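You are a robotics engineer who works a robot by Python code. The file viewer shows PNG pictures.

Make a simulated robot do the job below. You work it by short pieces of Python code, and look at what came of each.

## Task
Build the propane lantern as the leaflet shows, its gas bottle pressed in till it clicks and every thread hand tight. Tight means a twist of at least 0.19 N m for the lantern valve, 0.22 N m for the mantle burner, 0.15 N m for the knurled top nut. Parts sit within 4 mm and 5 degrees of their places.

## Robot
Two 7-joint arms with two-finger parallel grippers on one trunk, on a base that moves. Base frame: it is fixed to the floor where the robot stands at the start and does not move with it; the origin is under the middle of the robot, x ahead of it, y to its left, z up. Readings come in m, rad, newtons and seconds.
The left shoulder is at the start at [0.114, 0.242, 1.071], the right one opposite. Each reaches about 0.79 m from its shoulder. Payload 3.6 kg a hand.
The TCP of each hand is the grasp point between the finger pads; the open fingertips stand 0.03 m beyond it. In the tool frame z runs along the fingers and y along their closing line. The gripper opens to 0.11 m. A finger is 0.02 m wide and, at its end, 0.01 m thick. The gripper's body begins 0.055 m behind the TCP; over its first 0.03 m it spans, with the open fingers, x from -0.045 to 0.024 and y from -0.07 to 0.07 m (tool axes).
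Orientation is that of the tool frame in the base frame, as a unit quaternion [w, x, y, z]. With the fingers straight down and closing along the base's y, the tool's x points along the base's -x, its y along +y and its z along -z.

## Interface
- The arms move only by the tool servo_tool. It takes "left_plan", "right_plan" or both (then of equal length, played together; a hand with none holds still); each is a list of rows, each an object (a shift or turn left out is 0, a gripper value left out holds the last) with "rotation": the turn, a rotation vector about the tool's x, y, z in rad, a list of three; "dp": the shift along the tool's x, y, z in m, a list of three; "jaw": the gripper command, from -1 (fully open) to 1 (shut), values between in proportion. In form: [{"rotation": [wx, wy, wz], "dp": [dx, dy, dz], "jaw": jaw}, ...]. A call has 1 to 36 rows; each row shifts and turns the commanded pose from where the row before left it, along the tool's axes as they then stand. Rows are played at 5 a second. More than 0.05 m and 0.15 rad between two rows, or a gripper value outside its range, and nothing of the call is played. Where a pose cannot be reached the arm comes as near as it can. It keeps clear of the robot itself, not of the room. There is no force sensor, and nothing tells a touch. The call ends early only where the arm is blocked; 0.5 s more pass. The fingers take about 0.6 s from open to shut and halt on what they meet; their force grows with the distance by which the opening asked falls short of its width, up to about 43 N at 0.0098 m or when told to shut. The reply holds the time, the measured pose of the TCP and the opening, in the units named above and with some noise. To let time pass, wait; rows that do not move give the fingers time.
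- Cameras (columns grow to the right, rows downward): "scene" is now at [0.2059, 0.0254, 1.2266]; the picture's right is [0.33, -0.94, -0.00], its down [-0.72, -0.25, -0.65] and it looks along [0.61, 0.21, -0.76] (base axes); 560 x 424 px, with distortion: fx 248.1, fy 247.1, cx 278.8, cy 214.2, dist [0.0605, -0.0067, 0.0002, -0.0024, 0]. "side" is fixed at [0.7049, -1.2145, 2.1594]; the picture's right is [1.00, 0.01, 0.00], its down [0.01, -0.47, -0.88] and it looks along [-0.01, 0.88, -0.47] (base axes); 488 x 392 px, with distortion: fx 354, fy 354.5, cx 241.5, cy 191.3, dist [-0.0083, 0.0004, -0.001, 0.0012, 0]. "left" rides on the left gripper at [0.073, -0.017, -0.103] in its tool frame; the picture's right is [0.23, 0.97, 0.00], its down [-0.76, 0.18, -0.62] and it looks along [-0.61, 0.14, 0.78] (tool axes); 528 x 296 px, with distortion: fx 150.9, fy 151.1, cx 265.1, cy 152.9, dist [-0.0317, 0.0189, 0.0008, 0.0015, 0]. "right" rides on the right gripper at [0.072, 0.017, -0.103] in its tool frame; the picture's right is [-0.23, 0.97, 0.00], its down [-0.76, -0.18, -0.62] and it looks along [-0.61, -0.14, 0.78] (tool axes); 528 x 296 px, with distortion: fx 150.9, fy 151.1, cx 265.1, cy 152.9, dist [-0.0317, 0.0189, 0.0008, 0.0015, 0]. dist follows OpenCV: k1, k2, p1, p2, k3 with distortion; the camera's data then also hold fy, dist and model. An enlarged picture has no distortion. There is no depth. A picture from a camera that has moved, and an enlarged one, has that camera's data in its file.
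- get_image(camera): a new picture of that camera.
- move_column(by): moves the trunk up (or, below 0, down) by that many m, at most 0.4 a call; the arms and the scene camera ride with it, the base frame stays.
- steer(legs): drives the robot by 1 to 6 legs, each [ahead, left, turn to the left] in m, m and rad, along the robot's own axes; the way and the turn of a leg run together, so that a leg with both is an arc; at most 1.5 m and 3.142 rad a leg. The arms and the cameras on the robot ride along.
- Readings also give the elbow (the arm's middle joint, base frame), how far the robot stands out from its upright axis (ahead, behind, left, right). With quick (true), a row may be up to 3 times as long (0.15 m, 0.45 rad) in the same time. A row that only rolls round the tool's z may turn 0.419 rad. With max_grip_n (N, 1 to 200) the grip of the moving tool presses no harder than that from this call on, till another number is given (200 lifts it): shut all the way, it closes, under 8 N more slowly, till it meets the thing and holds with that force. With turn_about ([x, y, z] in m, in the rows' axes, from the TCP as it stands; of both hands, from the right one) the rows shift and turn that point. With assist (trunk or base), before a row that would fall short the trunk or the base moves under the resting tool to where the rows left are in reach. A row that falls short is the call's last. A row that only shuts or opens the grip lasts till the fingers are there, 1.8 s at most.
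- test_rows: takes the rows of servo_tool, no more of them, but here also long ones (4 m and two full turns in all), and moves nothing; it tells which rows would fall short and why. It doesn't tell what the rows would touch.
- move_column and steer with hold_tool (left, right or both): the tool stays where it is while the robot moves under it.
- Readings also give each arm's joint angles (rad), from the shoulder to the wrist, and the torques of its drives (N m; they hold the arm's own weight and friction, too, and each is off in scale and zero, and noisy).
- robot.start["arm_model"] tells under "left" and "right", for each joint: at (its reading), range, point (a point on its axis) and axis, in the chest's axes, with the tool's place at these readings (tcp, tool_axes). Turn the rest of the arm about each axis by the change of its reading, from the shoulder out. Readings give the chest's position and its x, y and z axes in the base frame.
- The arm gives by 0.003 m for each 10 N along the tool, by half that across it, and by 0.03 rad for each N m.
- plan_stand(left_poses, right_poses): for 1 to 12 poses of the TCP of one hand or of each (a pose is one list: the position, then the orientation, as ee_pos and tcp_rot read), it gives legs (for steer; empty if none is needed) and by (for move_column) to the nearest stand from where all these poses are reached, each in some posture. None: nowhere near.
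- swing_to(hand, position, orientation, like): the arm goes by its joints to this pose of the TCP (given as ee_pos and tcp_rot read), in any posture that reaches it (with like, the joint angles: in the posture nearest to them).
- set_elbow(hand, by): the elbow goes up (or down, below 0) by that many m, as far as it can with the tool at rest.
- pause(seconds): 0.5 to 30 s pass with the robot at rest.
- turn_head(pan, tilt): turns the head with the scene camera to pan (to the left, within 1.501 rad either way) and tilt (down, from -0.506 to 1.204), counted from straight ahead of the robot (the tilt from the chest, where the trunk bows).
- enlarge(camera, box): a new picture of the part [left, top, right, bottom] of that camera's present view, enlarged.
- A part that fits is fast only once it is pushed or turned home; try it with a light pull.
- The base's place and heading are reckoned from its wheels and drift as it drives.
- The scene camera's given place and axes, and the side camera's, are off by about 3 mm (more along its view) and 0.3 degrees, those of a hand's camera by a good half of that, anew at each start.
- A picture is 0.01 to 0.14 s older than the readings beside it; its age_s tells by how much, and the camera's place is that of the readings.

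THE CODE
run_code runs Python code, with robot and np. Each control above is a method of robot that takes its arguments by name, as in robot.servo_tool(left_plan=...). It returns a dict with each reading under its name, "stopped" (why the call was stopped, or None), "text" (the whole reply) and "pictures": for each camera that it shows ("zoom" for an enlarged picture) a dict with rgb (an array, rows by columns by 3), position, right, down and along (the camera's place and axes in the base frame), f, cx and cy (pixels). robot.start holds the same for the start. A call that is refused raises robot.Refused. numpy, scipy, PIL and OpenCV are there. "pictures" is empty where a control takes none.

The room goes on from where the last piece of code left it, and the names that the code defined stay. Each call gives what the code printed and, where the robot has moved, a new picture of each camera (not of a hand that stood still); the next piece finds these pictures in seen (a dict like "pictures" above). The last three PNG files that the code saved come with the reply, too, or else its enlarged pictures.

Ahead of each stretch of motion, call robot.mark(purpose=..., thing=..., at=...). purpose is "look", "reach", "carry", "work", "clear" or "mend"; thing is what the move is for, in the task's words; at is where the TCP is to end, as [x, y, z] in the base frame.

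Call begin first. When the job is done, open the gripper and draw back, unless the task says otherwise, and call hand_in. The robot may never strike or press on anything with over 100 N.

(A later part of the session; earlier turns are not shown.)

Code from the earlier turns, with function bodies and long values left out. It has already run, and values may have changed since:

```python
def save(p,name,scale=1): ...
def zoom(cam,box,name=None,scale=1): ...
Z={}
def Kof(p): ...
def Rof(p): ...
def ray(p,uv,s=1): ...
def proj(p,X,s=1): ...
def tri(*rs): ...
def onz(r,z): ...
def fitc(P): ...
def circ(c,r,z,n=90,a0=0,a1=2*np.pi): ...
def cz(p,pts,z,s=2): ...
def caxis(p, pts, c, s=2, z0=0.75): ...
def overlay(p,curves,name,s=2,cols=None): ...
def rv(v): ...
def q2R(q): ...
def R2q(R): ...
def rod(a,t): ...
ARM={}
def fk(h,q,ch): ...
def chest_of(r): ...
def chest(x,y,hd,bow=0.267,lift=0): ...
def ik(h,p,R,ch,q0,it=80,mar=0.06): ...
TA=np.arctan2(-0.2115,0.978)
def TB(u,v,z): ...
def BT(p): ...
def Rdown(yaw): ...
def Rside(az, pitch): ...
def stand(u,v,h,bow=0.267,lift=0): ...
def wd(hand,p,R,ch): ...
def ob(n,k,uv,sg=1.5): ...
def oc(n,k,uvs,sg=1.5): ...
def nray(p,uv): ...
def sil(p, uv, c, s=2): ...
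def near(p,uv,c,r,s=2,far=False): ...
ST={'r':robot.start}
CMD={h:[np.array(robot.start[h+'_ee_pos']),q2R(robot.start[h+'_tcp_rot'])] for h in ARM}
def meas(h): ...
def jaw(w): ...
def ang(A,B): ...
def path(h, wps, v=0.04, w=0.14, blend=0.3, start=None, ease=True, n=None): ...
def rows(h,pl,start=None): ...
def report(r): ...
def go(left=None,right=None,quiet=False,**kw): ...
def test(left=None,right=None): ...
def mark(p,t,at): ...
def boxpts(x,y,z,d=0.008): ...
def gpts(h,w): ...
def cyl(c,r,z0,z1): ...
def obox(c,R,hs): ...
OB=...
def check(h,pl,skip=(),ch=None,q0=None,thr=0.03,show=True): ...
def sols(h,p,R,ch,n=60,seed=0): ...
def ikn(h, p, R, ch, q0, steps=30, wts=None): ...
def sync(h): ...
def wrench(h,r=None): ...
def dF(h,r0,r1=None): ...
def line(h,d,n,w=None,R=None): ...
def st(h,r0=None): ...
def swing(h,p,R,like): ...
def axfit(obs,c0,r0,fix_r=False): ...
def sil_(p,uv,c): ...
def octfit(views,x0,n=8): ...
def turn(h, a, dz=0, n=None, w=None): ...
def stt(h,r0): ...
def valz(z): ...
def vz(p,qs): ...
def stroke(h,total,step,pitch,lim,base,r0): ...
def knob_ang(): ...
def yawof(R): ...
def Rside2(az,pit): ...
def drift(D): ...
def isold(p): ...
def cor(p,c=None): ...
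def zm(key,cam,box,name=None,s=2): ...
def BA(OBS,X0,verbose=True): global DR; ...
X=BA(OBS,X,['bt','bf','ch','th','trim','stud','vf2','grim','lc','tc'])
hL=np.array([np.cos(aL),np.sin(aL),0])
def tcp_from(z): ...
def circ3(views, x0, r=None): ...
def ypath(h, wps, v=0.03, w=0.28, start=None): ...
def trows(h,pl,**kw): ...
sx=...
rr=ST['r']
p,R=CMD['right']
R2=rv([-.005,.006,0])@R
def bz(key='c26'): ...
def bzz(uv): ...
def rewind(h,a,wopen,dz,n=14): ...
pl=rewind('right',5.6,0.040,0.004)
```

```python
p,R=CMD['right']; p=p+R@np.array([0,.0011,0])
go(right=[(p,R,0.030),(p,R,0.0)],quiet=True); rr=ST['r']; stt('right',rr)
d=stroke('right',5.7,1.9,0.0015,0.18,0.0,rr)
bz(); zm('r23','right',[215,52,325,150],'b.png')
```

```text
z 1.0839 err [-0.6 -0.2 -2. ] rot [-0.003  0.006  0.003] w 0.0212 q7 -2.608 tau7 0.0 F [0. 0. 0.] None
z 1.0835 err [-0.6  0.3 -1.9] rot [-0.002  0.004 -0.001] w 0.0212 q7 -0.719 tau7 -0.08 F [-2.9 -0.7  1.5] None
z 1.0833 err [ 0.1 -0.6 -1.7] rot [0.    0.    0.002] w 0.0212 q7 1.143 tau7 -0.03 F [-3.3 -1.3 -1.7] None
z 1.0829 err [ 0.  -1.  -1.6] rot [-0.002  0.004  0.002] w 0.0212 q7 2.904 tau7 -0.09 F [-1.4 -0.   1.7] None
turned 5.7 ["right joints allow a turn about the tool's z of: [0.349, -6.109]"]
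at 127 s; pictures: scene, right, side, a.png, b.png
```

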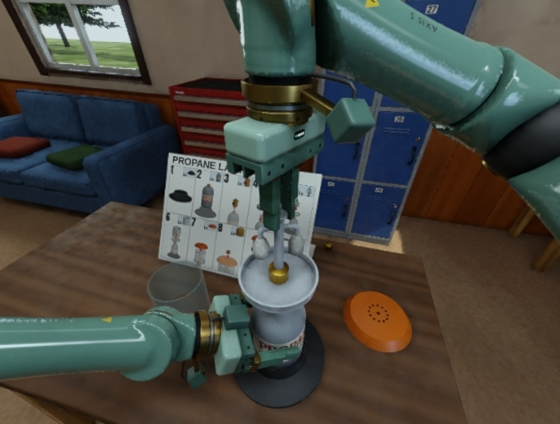

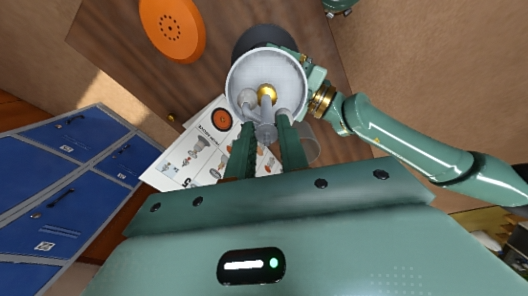

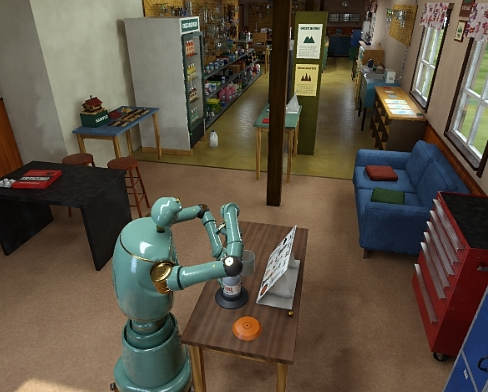

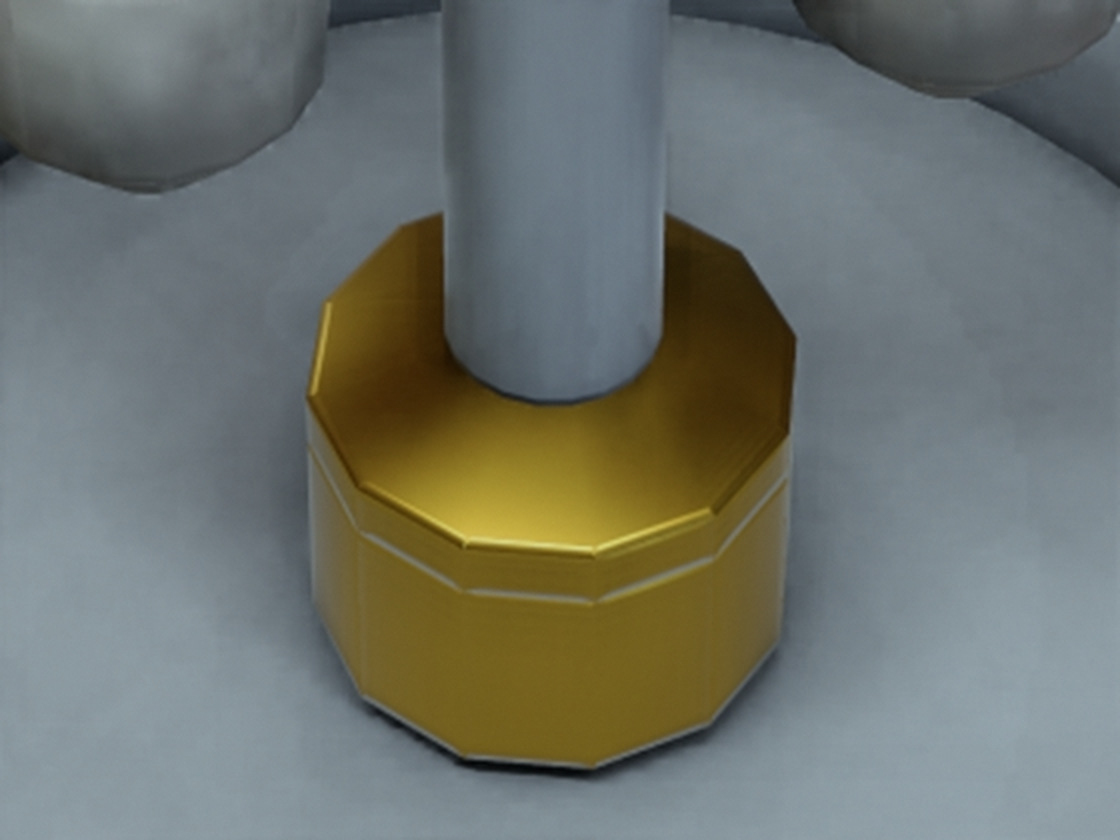

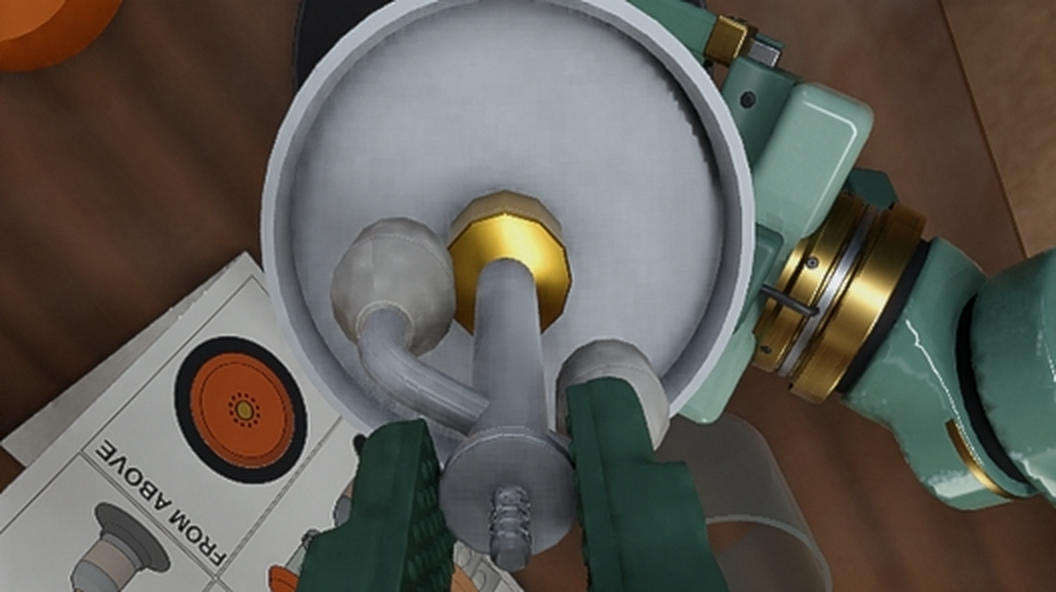

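```python
print(bzz((597,768)))
pl=rewind('right',5.7,0.040,0.001); pl+=[(pl[-1][0],pl[-1][1],0.03),(pl[-1][0],pl[-1][1],0.0)]
go(right=pl,quiet=True); rr=ST['r']; stt('right',rr)
zm('r24','right',[215,52,325,150],'c.png')
d=stroke('right',5.7,1.14,0.0012,0.16,0.0,rr)
bz(); zm('r23','right',[215,52,325,150],'b.png')
```

```text
0.9464
z 1.0849 err [ 0.4 -0.5 -0.6] rot [-0.005  0.003  0.   ] w 0.0212 q7 -2.604 tau7 0.11 F [0. 0. 0.] None
z 1.0846 err [ 0.5 -0.5 -0.7] rot [0.002 0.006 0.002] w 0.0212 q7 -1.47 tau7 -0.05 F [-0.2 -0.2  0. ] None
z 1.0836 err [ 1.  -0.  -1.5] rot [ 0.     0.003 -0.   ] w 0.0212 q7 -0.337 tau7 0.08 F [-2.6 -0.1 -2.5] None
z 1.0834 err [ 1.1 -0.4 -1.4] rot [-0.     0.004  0.   ] w 0.0212 q7 0.782 tau7 0.0 F [-2.8 -0.   0.1] None
z 1.0831 err [ 0.9 -0.5 -1.5] rot [-0.004  0.     0.003] w 0.0212 q7 1.868 tau7 -0.04 F [-3.2  1.2  1.4] None
z 1.0829 err [-0.7 -0.1 -1.5] rot [-0.003  0.001  0.002] w 0.0212 q7 2.923 tau7 0.01 F [-3.   1.2  1.9] None
turned 5.7 ["right joints allow a turn about the tool's z of: [0.349, -6.109]"]
at 137 s; pictures: scene, side, c.png, a.png, b.png
```

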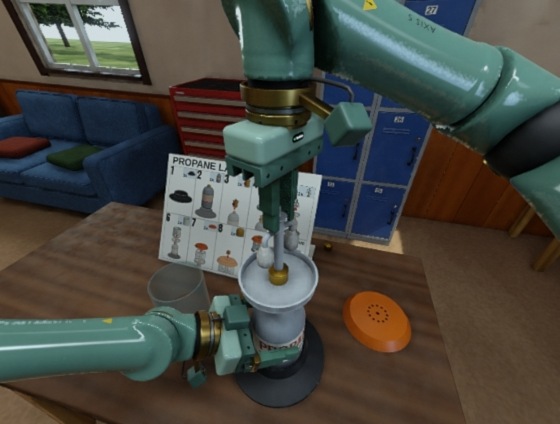

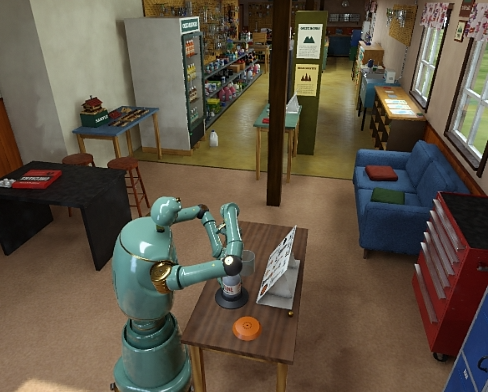

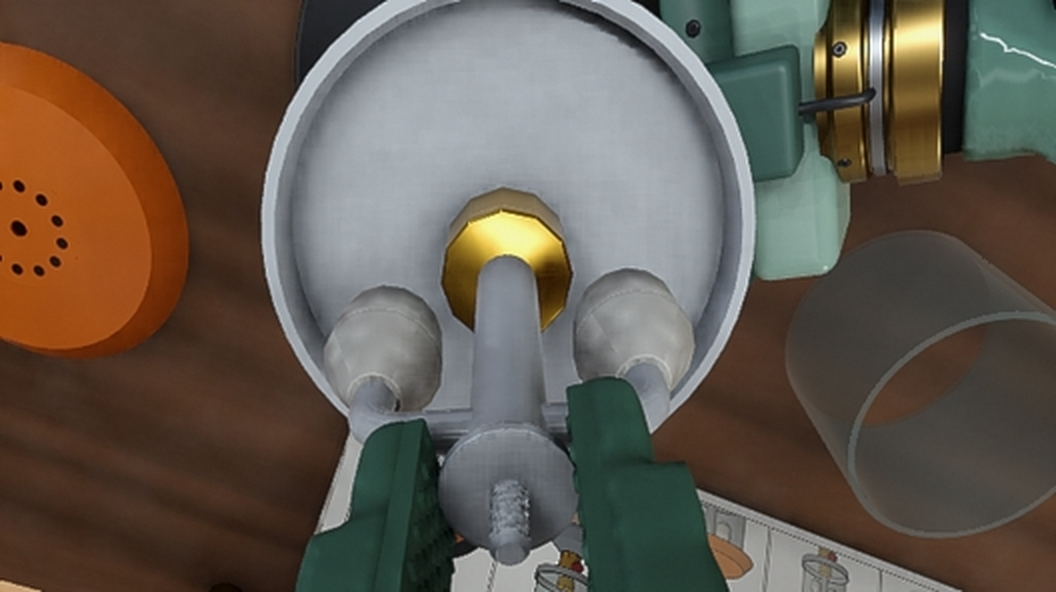

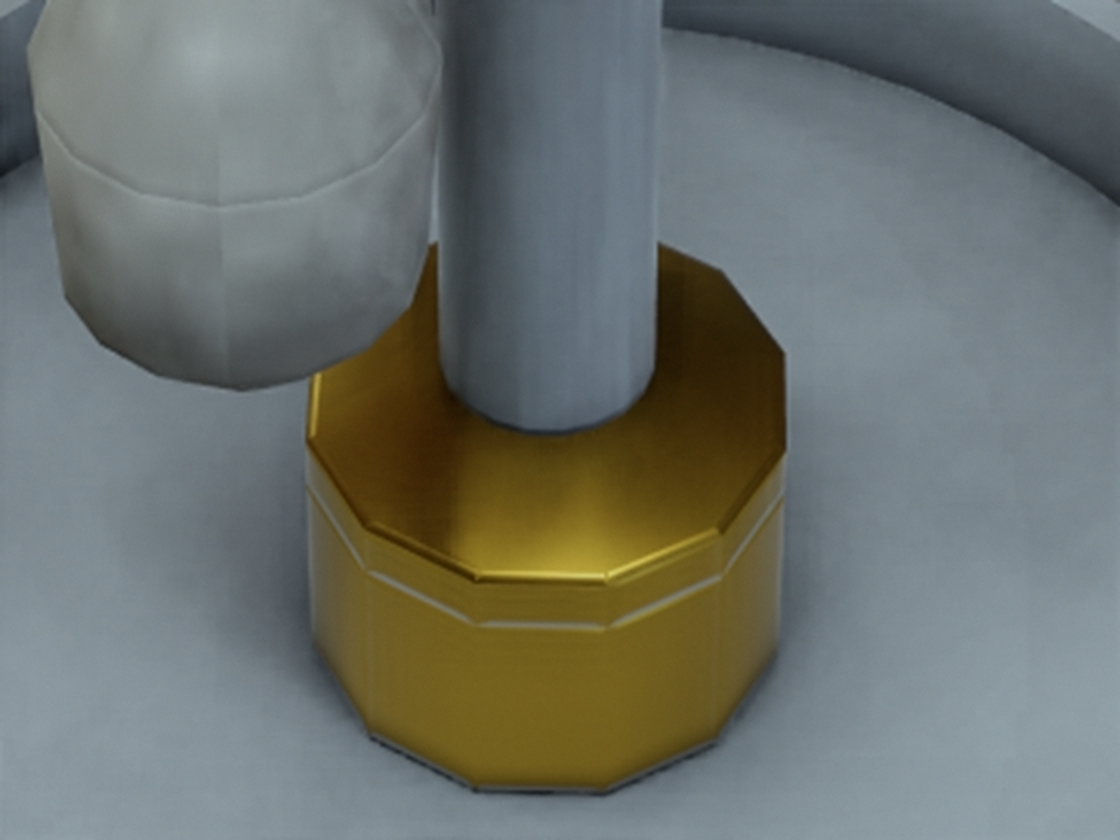

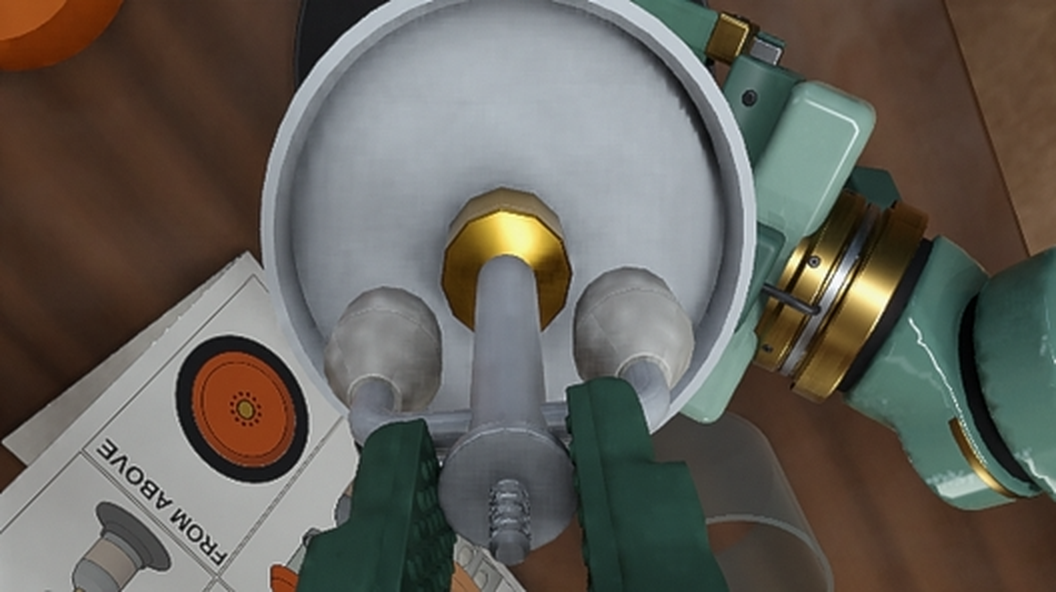

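```python
pl=rewind('right',3.2,0.040,0.0005,n=8); pl+=[(pl[-1][0],pl[-1][1],0.03),(pl[-1][0],pl[-1][1],0.0)]
go(right=pl,quiet=True); rr=ST['r']; stt('right',rr)
zm('r24','right',[215,52,325,150],'c.png')
go(right=turn('right',1.5,-.0003),quiet=True); stt('right',rr)
if ST['r']['right_joint torques'][6]<0.16: d=stroke('right',1.6,0.4,0.0012,0.16,0.0,rr)
bz(); zm('r23','right',[215,52,325,150],'b.png')
```

```text
z 1.0833 err [-0.6 -0.3 -1.6] rot [-0.004  0.003  0.001] w 0.0212 q7 -0.122 tau7 0.06 F [0. 0. 0.] None
z 1.0830 err [-0.5 -0.  -1.6] rot [0.001 0.006 0.006] w 0.0212 q7 1.337 tau7 0.01 F [ 0.3 -0.9 -3.7] None
z 1.0829 err [-0.6 -0.4 -1.6] rot [0.001 0.002 0.001] w 0.0212 q7 1.726 tau7 -0.01 F [ 0.1 -2.4 -3. ] None
z 1.0828 err [-0.2 -0.1 -1.7] rot [0.001 0.002 0.005] w 0.0212 q7 2.101 tau7 0.21 F [ 1.3 -1.8 -2.7] None
turned 0.8 ["right joints allow a turn about the tool's z of: [1.222, -5.061]"]
at 144 s; pictures: scene, right, side, c.png, a.png, b.png
```

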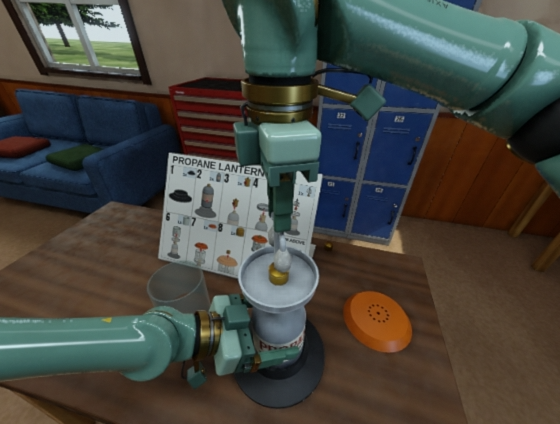

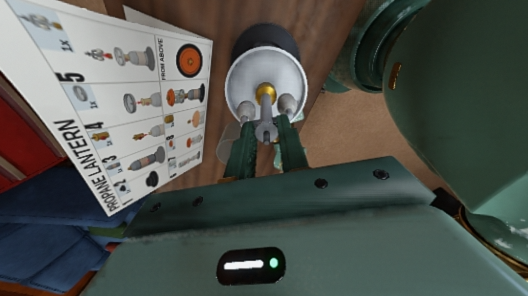

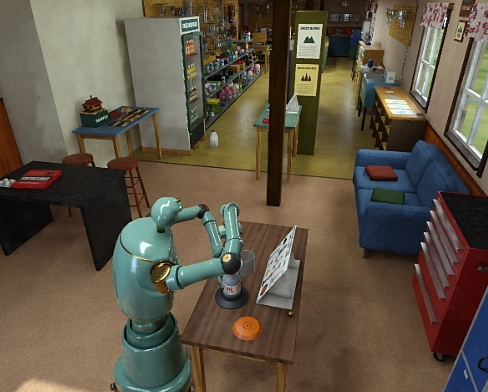

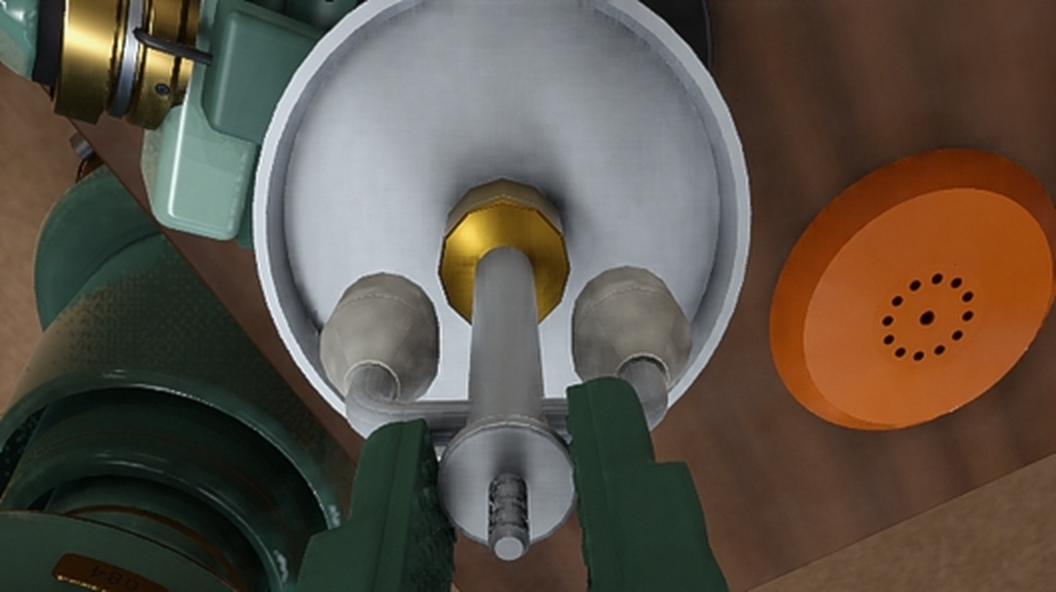

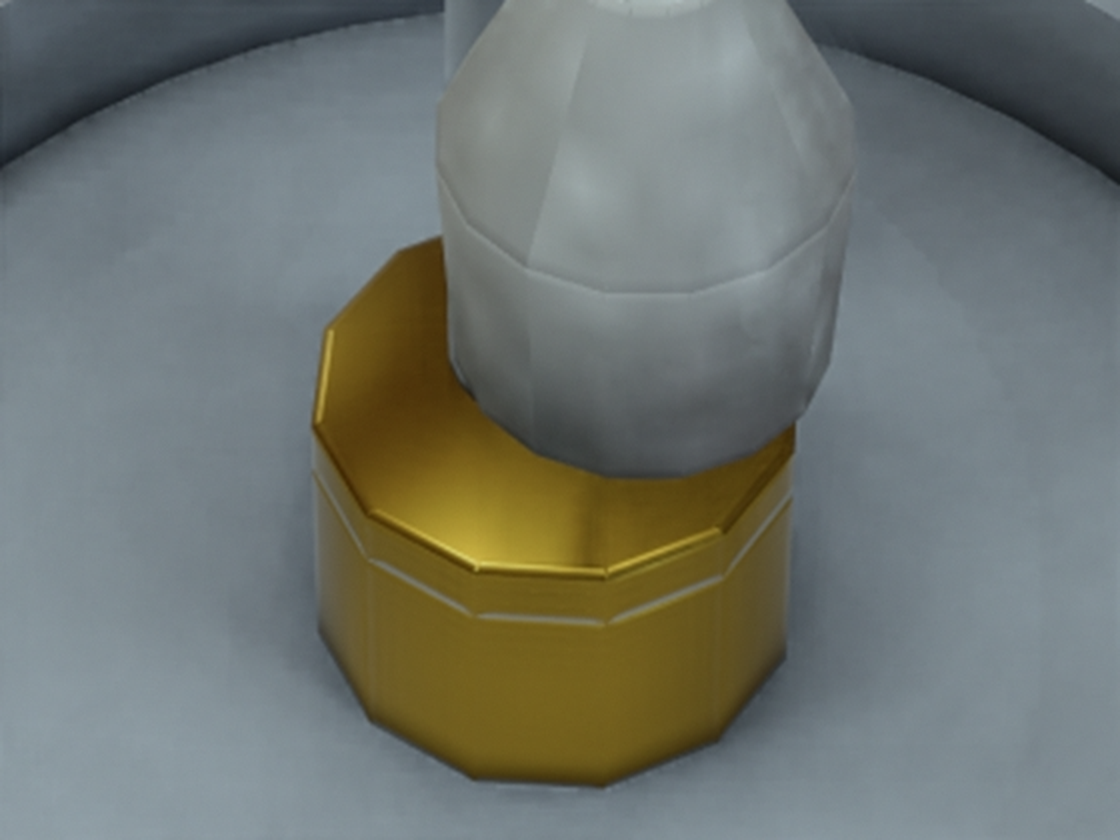

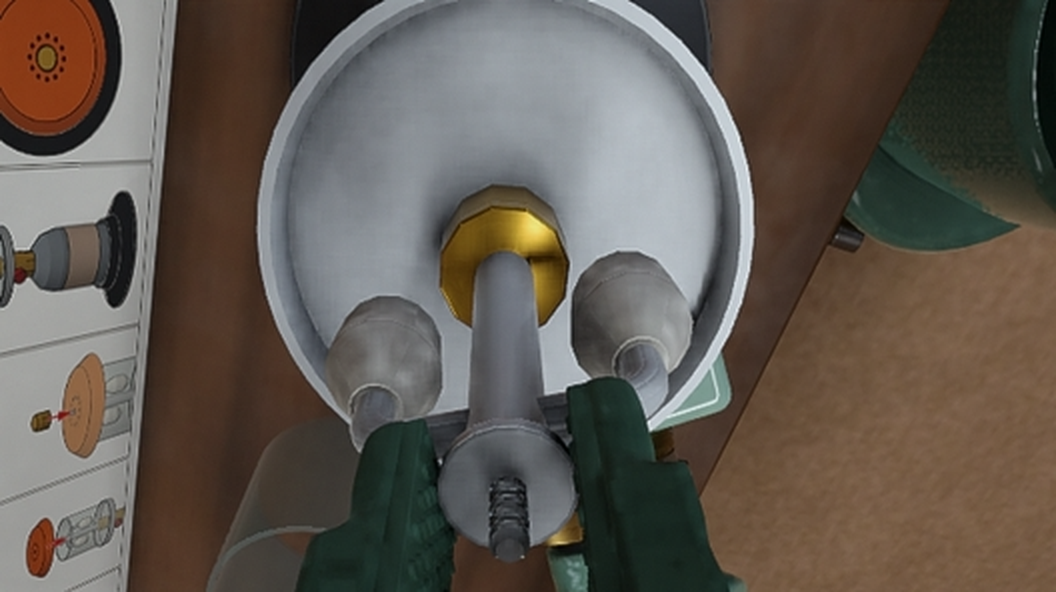

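```python
go(right=[(CMD['right'][0],CMD['right'][1],0.0)],quiet=True,max_grip_n=200); stt('right',rr)
for i in range(5):
    go(right=turn('right',0.05,0),quiet=True); stt('right',rr)
    if ST['r']['right_joint torques'][6]>0.42: break
bz(); zm('r23','right',[215,52,325,150],'b.png')
```

```text
z 1.0828 err [-0.4 -0.  -1.7] rot [0.001 0.002 0.005] w 0.0208 q7 2.101 tau7 0.04 F [-0.1  0.1 -3.7] None
z 1.0828 err [-0.7  0.1 -1.7] rot [-0.     0.003  0.01 ] w 0.0208 q7 2.145 tau7 0.33 F [-0.1  0.2 -4.6] None
z 1.0827 err [-0.7 -0.  -1.8] rot [0.001 0.002 0.016] w 0.0208 q7 2.187 tau7 0.37 F [ 0.7 -0.2 -3.8] None
z 1.0827 err [-0.6  0.1 -1.8] rot [-0.     0.003  0.007] w 0.0208 q7 2.238 tau7 0.29 F [ 0.4  0.2 -4.2] None
z 1.0827 err [-0.2 -0.4 -1.8] rot [-0.003  0.006  0.014] w 0.0209 q7 2.279 tau7 0.25 F [ 1.4 -0.2 -3.7] None
z 1.0824 err [-0.7 -0.4 -2.1] rot [-0.003  0.008  0.019] w 0.0209 q7 2.32 tau7 0.24 F [ 2.2 -0.1 -1.4] None
at 147 s; pictures: scene, right, side, a.png, b.png
```

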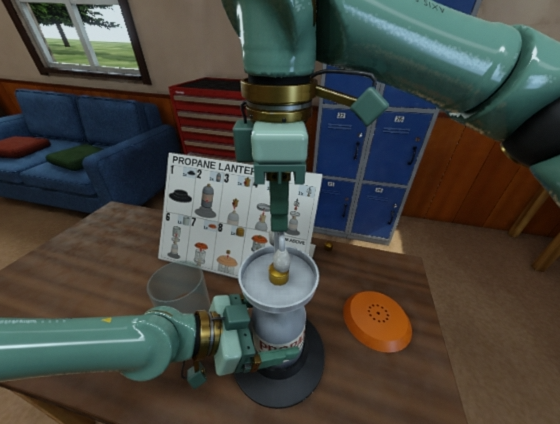

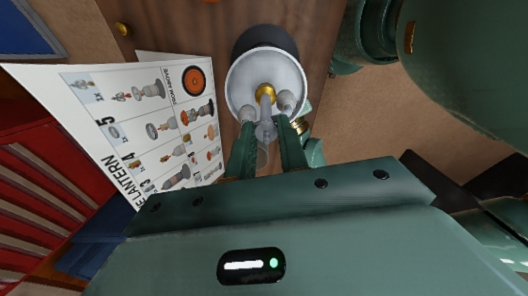

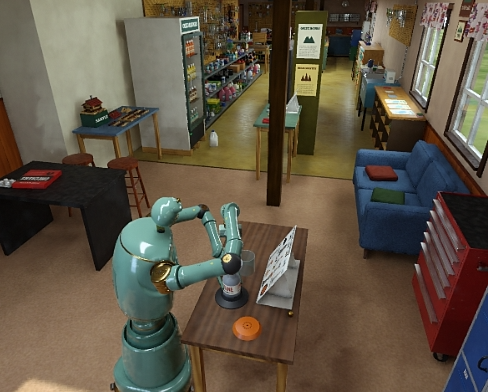

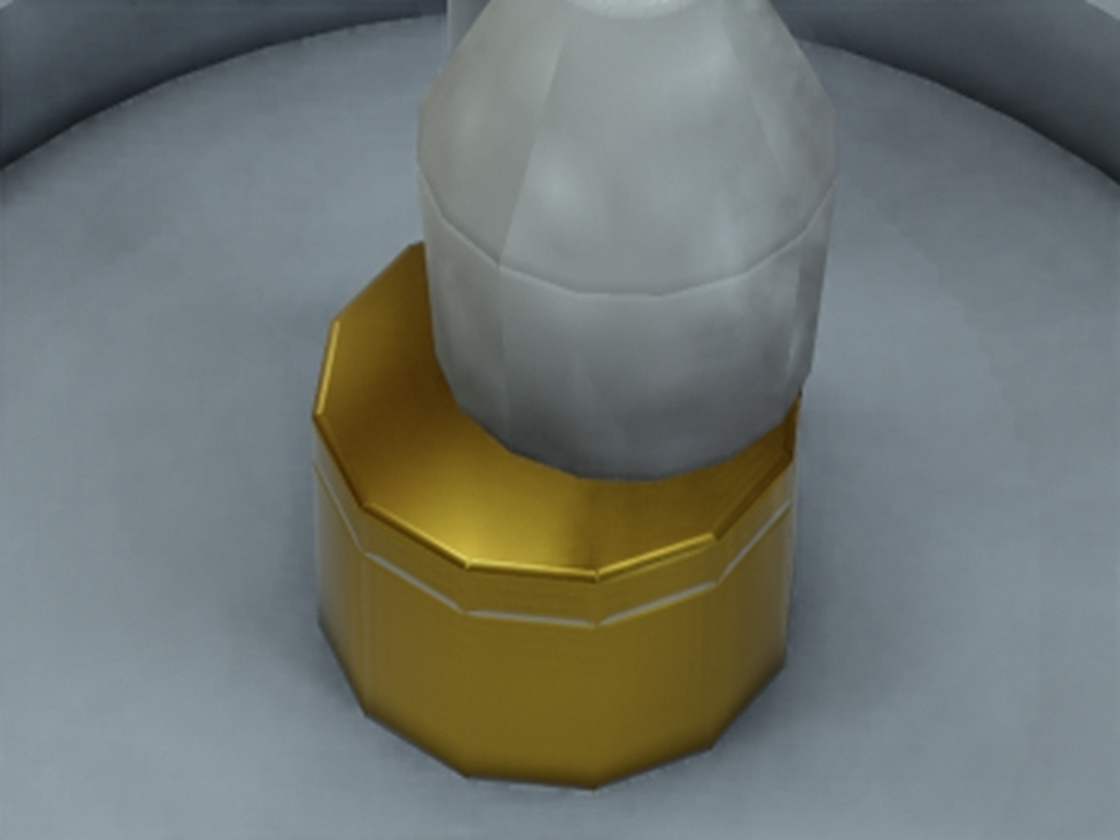

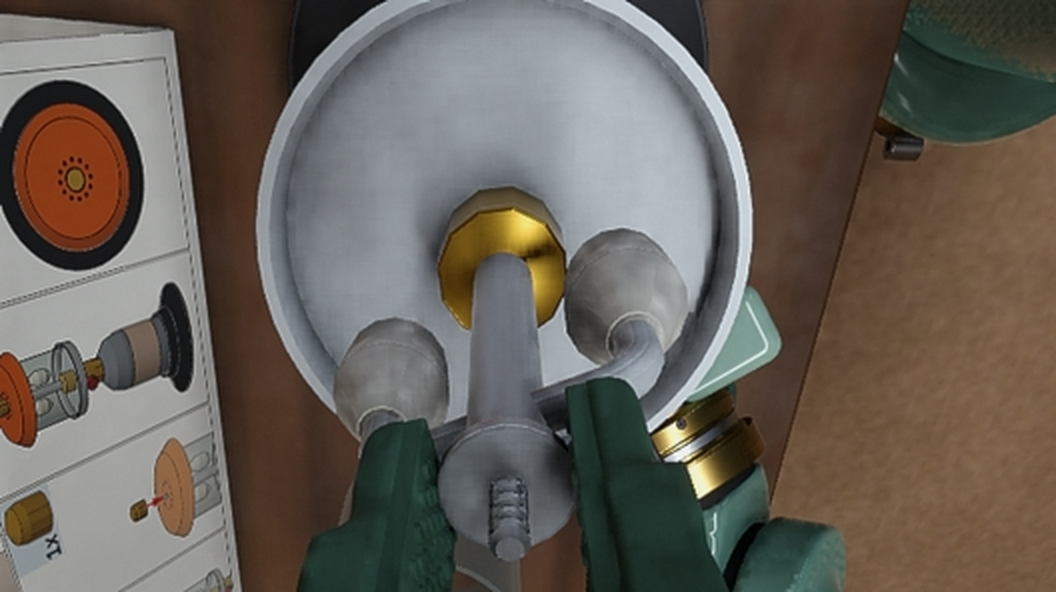

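```python
ch=chest_of(ST['r'])
def Rpinch(az,el,side=1):
    z=np.array([np.cos(az)*np.cos(el),np.sin(az)*np.cos(el),np.sin(el)]); up=np.array([-np.cos(az)*np.sin(el),-np.sin(az)*np.sin(el),np.cos(el)])
    y=side*up; return np.c_[np.cross(y,z),y,z]
def best(h,p,R,ch,n=16):
    s=sols(h,p,R,ch,n)
    if not len(s): return None
    m=ARM[h]['rg']; mg=np.minimum(s[:,:7]-m[:,0],m[:,1]-s[:,:7]).min(1); i=np.argmax(mg); return np.round(s[i],2),round(mg[i],2)
for u in [.12,.2,.3]:
    for a in [65,90]:
        R=Rpinch(TA+np.radians(a),np.radians(20),1); c=TB(u,.022,.738); p=c-0.066*np.array([np.cos(TA+np.radians(a)),np.sin(TA+np.radians(a)),0])
        print(u,a,round(wd('right',p,R,ch),3),best('right',p,R,ch))
```

```text
0.12 65 0.458 (array([-0.7 ,  0.36,  0.36,  1.61, -0.8 ,  1.76,  1.73,  0.17, -0.19,  0.88]), np.float64(0.45))
0.12 90 0.494 (array([-0.53,  0.67,  0.23,  1.42, -1.02,  2.1 ,  1.68,  0.26, -0.25,  0.88]), np.float64(0.63))
0.2 65 0.476 (array([-0.55,  0.54,  0.29,  1.52, -0.62,  1.64,  1.79,  0.23, -0.22,  0.87]), np.float64(0.6))
0.2 90 0.527 (array([-0.28,  0.82,  0.05,  1.21, -0.9 ,  2.11,  1.69,  0.34, -0.26,  0.88]), np.float64(0.75))
0.3 65 0.515 (array([-0.28,  0.76,  0.1 ,  1.29, -0.44,  1.61,  1.81,  0.33, -0.25,  0.86]), np.float64(0.87))
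0.3 90 0.581 (array([ 0.24,  0.88, -0.29,  0.74, -0.99,  2.37,  1.61,  0.44, -0.23,  0.86]), np.float64(0.5))
at 147 s; pictures: none, as the robot has not moved
```

```python
for k in ['burner','burnertop']: OB.pop(k)
OB['burner']=cyl(sx,.037,.944,1.046); OB['burnertop']=cyl(sx,.011,.944,1.063); OB['burnerstud']=cyl(sx,.004,.944,1.079)
gl=X['grim']; ph=np.radians(100); gg=np.array([gl[0]+.0517*np.cos(ph),gl[1]+.0517*np.sin(ph),.823]); Rg=Rdown(np.radians(10))
pL,RL=CMD['left']; pR,RR=CMD['right']; print(yawof(RR))
plL=[(pL,RL,0.0),(pL,RL,0.11)]+path('left',[(pL-0.075*hL+[0,0,.012],RL,.11),(np.array([.60,.42,.92]),Rside2(np.radians(-50),np.radians(55)),.08),(gg+[-.01,0,.095],Rg,.04),(gg+[0,0,.06],Rg,.036,.6)],start=(pL,RL,.11),v=.035)
cc=BT(X['ch']); print(cc); Rs=Rdown(TA+np.pi/2); s0=TB(cc[0],cc[1]+.084,.757)
plR=[(pR,RR,.04),(pR+[0,0,.012],RR,.04)]+path('right',[(pR+[0,-.005,.04],RR,.045),(np.array([.69,.11,1.09]),Rs,.06),(s0+[0,0,.12],Rs,.06),(s0+[0,0,.03],Rs,.06,.7)],start=(pR+[0,0,.012],RR,.04),v=.035)
Q=check('left',plL[1:]); print(np.round(np.array(Q)[::4],2)); check('right',plR+[(s0,Rs,.06)])
test(left=plL,right=plR)
gtop=np.r_[sx[0]+.0517*np.cos(ph),sx[1]+.0517*np.sin(ph),1.195]
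trows('left',plL[:24:2]+[plL[-1],(gg,Rg,0),(gg+[-.02,-.03,.25],Rg,0),(gtop+[0,.05,0],Rg,0),(gtop,Rg,0),(gtop-[0,0,.15],Rg,0)])
print(best('left',gtop,Rg,ch))
```

```text
92.65580467316518
[0.3045 0.1335 0.7428]
left 21 rows; ik err 0.0002 q end [ 2.29  0.29 -2.35  1.35  2.57 -1.31  0.96] elbow [0.4461 0.6022 1.1843] 
  near: {('fing', 'bottle'): (0.007, 0), ('body', 'bottle'): (0.0011, 0), ('body', 'valve'): (0.0133, 0), ('fing', 'globe'): (0.019, 20)}
[[ 1.75  0.45 -2.08  1.89  1.76  0.13 -0.5 ]
 [ 1.72  0.78 -1.91  2.08  1.7  -0.19 -0.34]
 [ 2.27  0.78 -2.09  2.15  1.83 -0.7   0.32]
 [ 2.4   0.61 -2.2   1.93  2.11 -0.95  0.67]
 [ 2.4   0.39 -2.31  1.55  2.49 -1.25  0.91]
 [ 2.29  0.29 -2.35  1.35  2.57 -1.31  0.96]]
right 20 rows; ik err 0.0001 q end [ 1.49  0.85 -1.49  1.78 -2.36  1.72  2.5 ] elbow [ 0.6167 -0.1505  0.9941] 
  near: {('fing', 'burner'): (0.0085, 0), ('fing', 'burnertop'): (0.0087, 0), ('fing', 'burnerstud'): (0.0157, 1), ('body', 'tray'): (0.0265, 13), ('fing', 'cap'): (0.0063, 19), ('fing', 'table'): (0.0045, 19), ('fing', 'apron'): (0.027, 19)}
22 rows: every row is in reach
17 left hand would fall short: row 15, 16, 17 (row 15: joint 5 at its end (1 is at the shoulder); short by 0.119 m and 0.0 rad; the last pose is in reach with the trunk moved by 0.1 m; with assist the robot looks for a place from which the rows are in reach)
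None
at 147 s; pictures: scene, side
```

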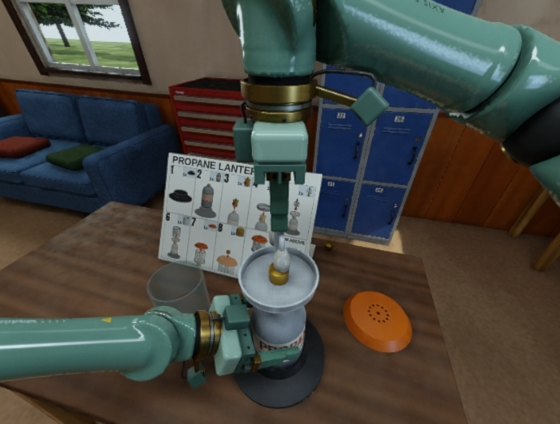

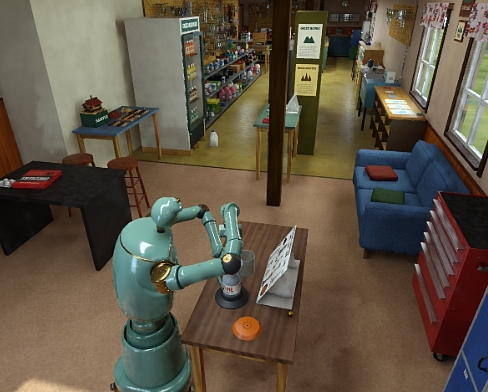

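```python
qs=np.array([2.6,0.4,-2.2,1.3,2.6,-1.8,1.0])
for phd in [70,100,130,160,190]:
    a=np.radians(phd); o=[]
    for z in [1.05,1.12,1.18]:
        q,e=ikn('left',np.r_[sx[0]+.0517*np.cos(a),sx[1]+.0517*np.sin(a),z],Rdown(a-np.pi/2),ch,qs); o.append('%s %.3f'%(np.round(q,2),e))
    print(phd,*o)
```

```text
70 [ 2.22  0.04 -1.52  1.35  2.66 -2.13  1.41] 0.000 [ 2.3  -0.02 -1.41  1.17  2.86 -2.39  1.52] 0.000 [ 2.25 -0.08 -1.08  1.    2.86 -2.77  1.78] 0.031
100 [ 2.26  0.1  -1.54  1.49  2.68 -2.05  1.97] 0.000 [ 2.32  0.06 -1.41  1.33  2.86 -2.32  2.09] 0.002 [ 2.4   0.05 -1.36  1.16  2.86 -2.36  2.04] 0.041
130 [ 2.31  0.11 -1.57  1.58  2.69 -1.98  2.52] 0.000 [ 2.35  0.08 -1.42  1.44  2.86 -2.25  2.65] 0.004 [ 2.52  0.11 -1.5   1.3   2.86 -2.13  2.45] 0.041
160 [ 2.53  0.05 -1.78  1.61  2.78 -1.7   2.85] 0.000 [ 2.51  0.06 -1.58  1.49  2.86 -1.99  3.  ] 0.009 [ 2.55  0.08 -1.49  1.42  2.86 -2.06  3.  ] 0.033
190 [ 2.77 -0.04 -2.02  1.67  2.86 -1.29  3.  ] 0.030 [ 2.81  0.04 -1.92  1.62  2.86 -1.41  3.  ] 0.053 [ 2.83  0.08 -1.84  1.53  2.86 -1.52  3.  ] 0.073
at 147 s; pictures: none, as the robot has not moved
```

```python
for phd in [100,130]:
    a=np.radians(phd); o=[]
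    for z in [1.05,1.12,1.18]:
        q,e=ikn('left',np.r_[sx[0]+.0517*np.cos(a),sx[1]+.0517*np.sin(a),z],Rdown(a-np.pi/2),ch,[2.5,0.2,-2.0,1.3,-1.0,2.0,-2.4]); o.append('%s %.3f'%(np.round(q,2),e))
    print(phd,*o)
x,y,th=ST['r']['robot x, y, heading']
for lift,bow in [(.1,.11),(.13,.06),(.13,.267)]:
    c_=chest(x,y,th,bow,lift-0.357*(np.cos(bow)-np.cos(.267))); o=[]
    for z in [1.05,1.19]:
        q,e=ikn('left',np.r_[gtop[:2],z],Rg,c_,qs); o.append('%s %.3f'%(np.round(q,2),e))
    print(lift,bow,*o)
```

```text
100 [ 2.47  0.08 -1.8   1.49 -1.48  1.78 -2.53] 0.000 [ 2.53  0.05 -1.71  1.32 -1.56  2.03 -2.71] 0.000 [ 2.61 -0.01 -1.7   1.11 -1.63  2.26 -2.94] 0.000
130 [ 2.52  0.08 -1.82  1.58 -1.41  1.71 -1.92] 0.000 [ 2.58  0.07 -1.71  1.42 -1.48  1.97 -2.09] 0.000 [ 2.63  0.02 -1.65  1.22 -1.6   2.23 -2.3 ] 0.000
0.1 0.11 [ 2.02  0.06 -1.82  1.38  2.47 -1.71  1.64] 0.000 [ 2.06  0.01 -1.43  1.15  2.73 -2.34  1.94] 0.000
0.13 0.06 [ 1.91  0.03 -1.86  1.31  2.42 -1.65  1.57] 0.000 [ 1.96  0.   -1.48  1.13  2.64 -2.25  1.84] 0.000
0.13 0.267 [ 2.24  0.08 -1.91  1.64  2.41 -1.51  1.73] 0.000 [ 2.26  0.1  -1.52  1.47  2.7  -2.1   1.99] 0.000
at 147 s; pictures: none, as the robot has not moved
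```

```python
plR=[(pR,RR,.04),(pR+[0,0,.012],RR,.04)]+path('right',[(pR+[0,-.005,.04],RR,.045),(np.array([.70,.10,1.09]),Rs,.06),(s0+[0,0,.09],Rs,.06)],start=(pR+[0,0,.012],RR,.04),v=.03)
check('right',plR)
mark('reach','glass globe',gg)
r=go(left=plL,right=plR)
zm('l11','left',[130,30,400,182],'a.png'); zm('c27','scene',[225,180,335,320],'b.png'); zm('r25','right',[170,20,370,150],'c.png')
```

```text
right 19 rows; ik err 0.0001 q end [ 1.68  0.89 -1.47  1.85 -2.29  1.92  2.44] elbow [ 0.6221 -0.1572  1.0391] 
  near: {('fing', 'burner'): (0.0085, 0), ('fing', 'burnertop'): (0.0087, 0), ('fing', 'burnerstud'): (0.0157, 1), ('body', 'tray'): (0.0265, 15)}
left pos [0.6993 0.516  0.8851] err mm [0.2 0.1 2.1] rot err [-0.003  0.006  0.002] w 0.0359 
   q [2.157, 0.386, -2.101, 1.344, 2.407, -1.503, 1.115] tau [16.89, 0.26, 5.61, -2.6, -0.06, 0.18, -0.11] elbow [0.4446, 0.6251, 1.1493]
right pos [0.7353 0.1084 0.8453] err mm [ 1.1 -1.4 -1.7] rot err [-0.001  0.002  0.003] w 0.0597 
   q [1.651, 0.89, -1.445, 1.857, -2.313, 1.93, 2.429] tau [13.07, 1.55, 7.44, 1.42, 0.21, 0.07, 0.04] elbow [0.6239, -0.1601, 1.0351]
t 152.3 stopped None chest [0.2544, 0.2131, 1.0795] base [0.1626, 0.1838, 0.31]
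at 152 s; pictures: scene, right, left, side, a.png, b.png, c.png
```

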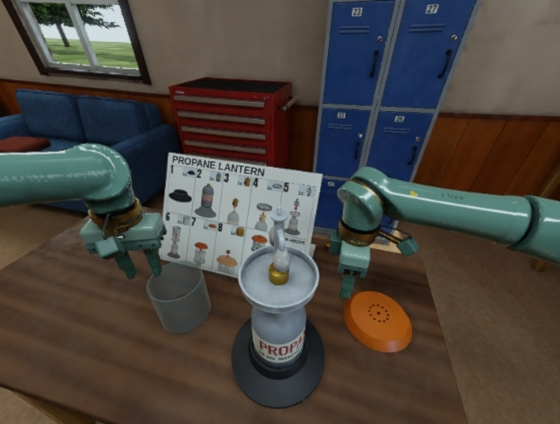

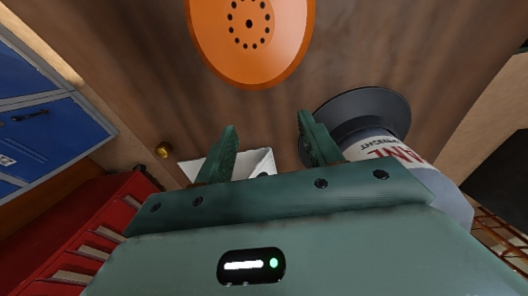

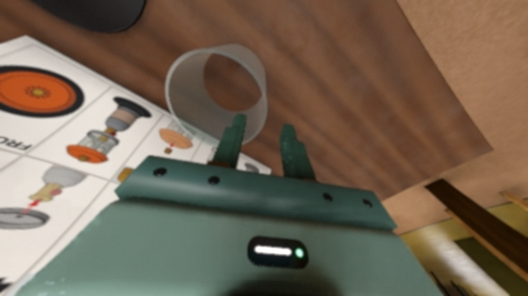

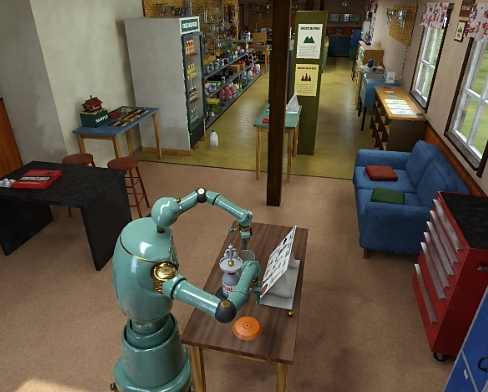

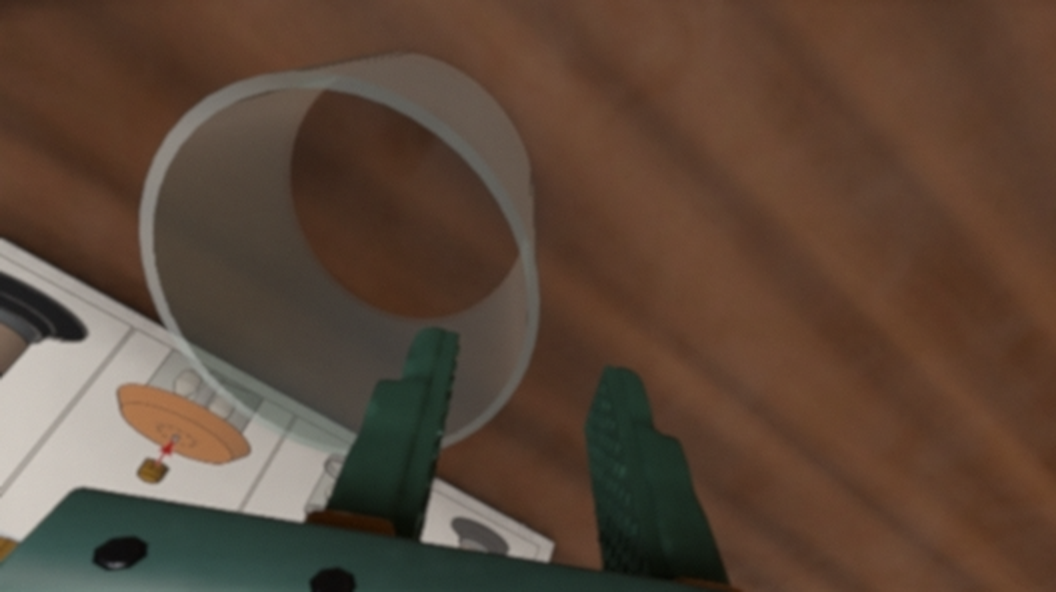

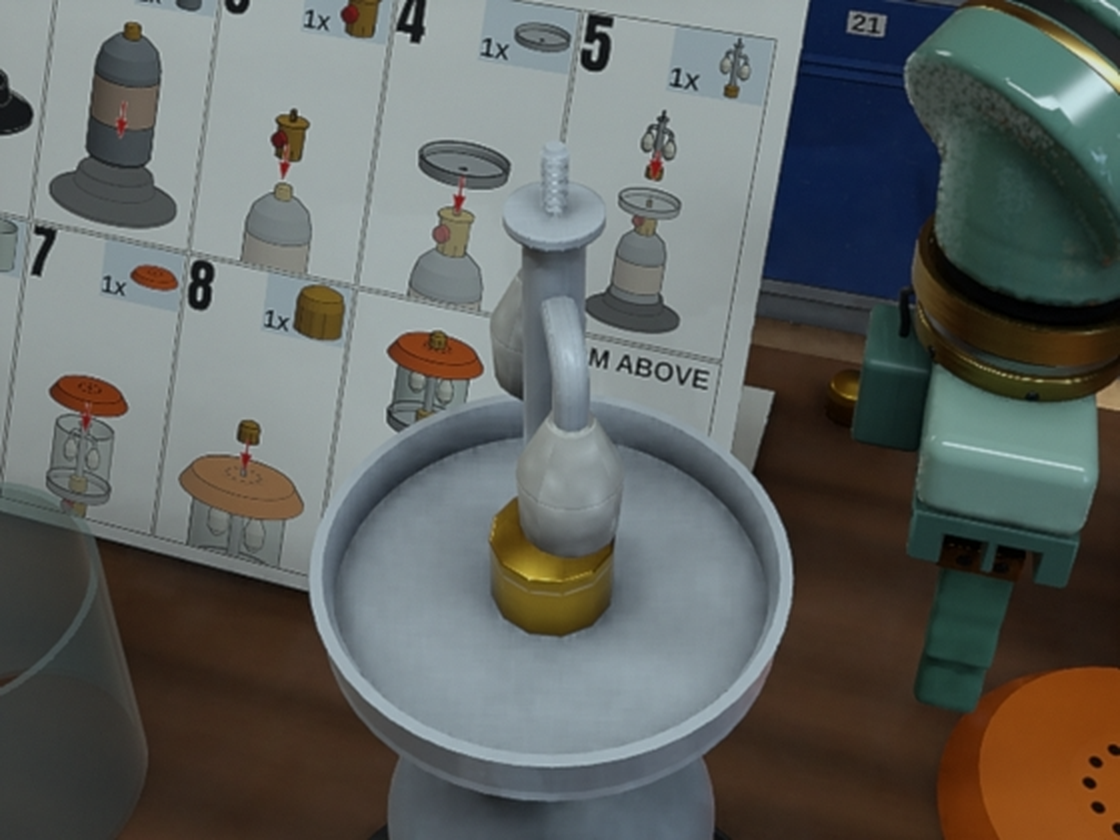

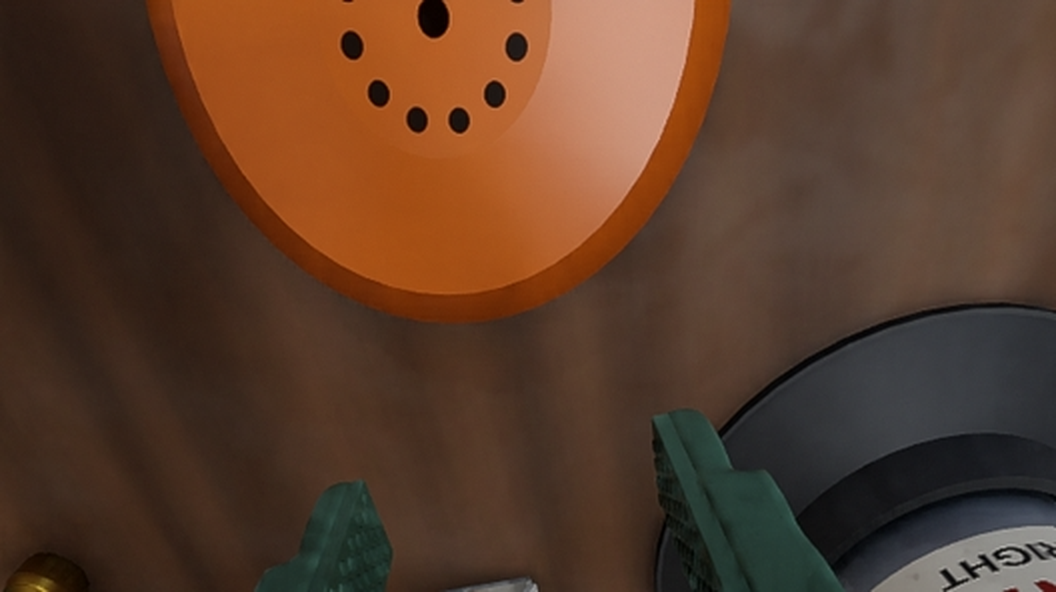

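```python
c,rad,e=cz(cor(Z['l11']),[(139,225),(170,130),(240,80),(310,70),(420,108),(490,170),(540,300),(515,390),(150,295)],.8329); print(c,rad,e,gl)
c=(c*2+gl[:2])/3
gg=np.array([c[0]+.0517*np.cos(ph),c[1]+.0517*np.sin(ph),.822])
CMD['left'][0]=CMD['left'][0]+[0,0,.001]
pl=path('left',[(gg,Rg,.026)],v=.02)+[(gg,Rg,.012),(gg,Rg,.001)]
go(left=pl,quiet=True); st('left')
r=go(left=[(gg,Rg,0.0)],max_grip_n=30)
zm('l12','left',[100,30,370,182],'a.png')
```

```text
[0.7089 0.4654] 0.05417151448866182 0.00016238615199008955 [0.7081 0.465  0.8329 0.0537]
cmd z 0.8220 pos [0.6993 0.5157 0.8219] err [-0.4 -0.5 -0.1] rot [-0.003  0.006 -0.   ] w 0.0032 F  [17.12, 0.67, 5.45, -2.11, 0.06, 0.3, -0.09] None
left pos [0.6995 0.5157 0.8219] err mm [-0.2 -0.5 -0.1] rot err [-0.003  0.006 -0.   ] w 0.0033 
   q [2.032, 0.374, -2.108, 1.321, 2.279, -1.395, 1.093] tau [17.73, 0.87, 5.7, -2.18, 0.03, 0.15, -0.1] elbow [0.4497, 0.6239, 1.1132]
right pos [0.7354 0.1085 0.8452] err mm [ 1.2 -1.3 -1.8] rot err [-0.001  0.004  0.003] w 0.0597 
   q [1.651, 0.89, -1.445, 1.857, -2.313, 1.93, 2.429] tau [12.92, 1.87, 8.03, 1.11, 0.25, 0.02, -0.03] elbow [0.6239, -0.1601, 1.0351]
t 155.5 stopped None chest [0.2546, 0.2132, 1.0794] base [0.1626, 0.1838, 0.31]
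at 155 s; pictures: scene, left, side, a.png
```

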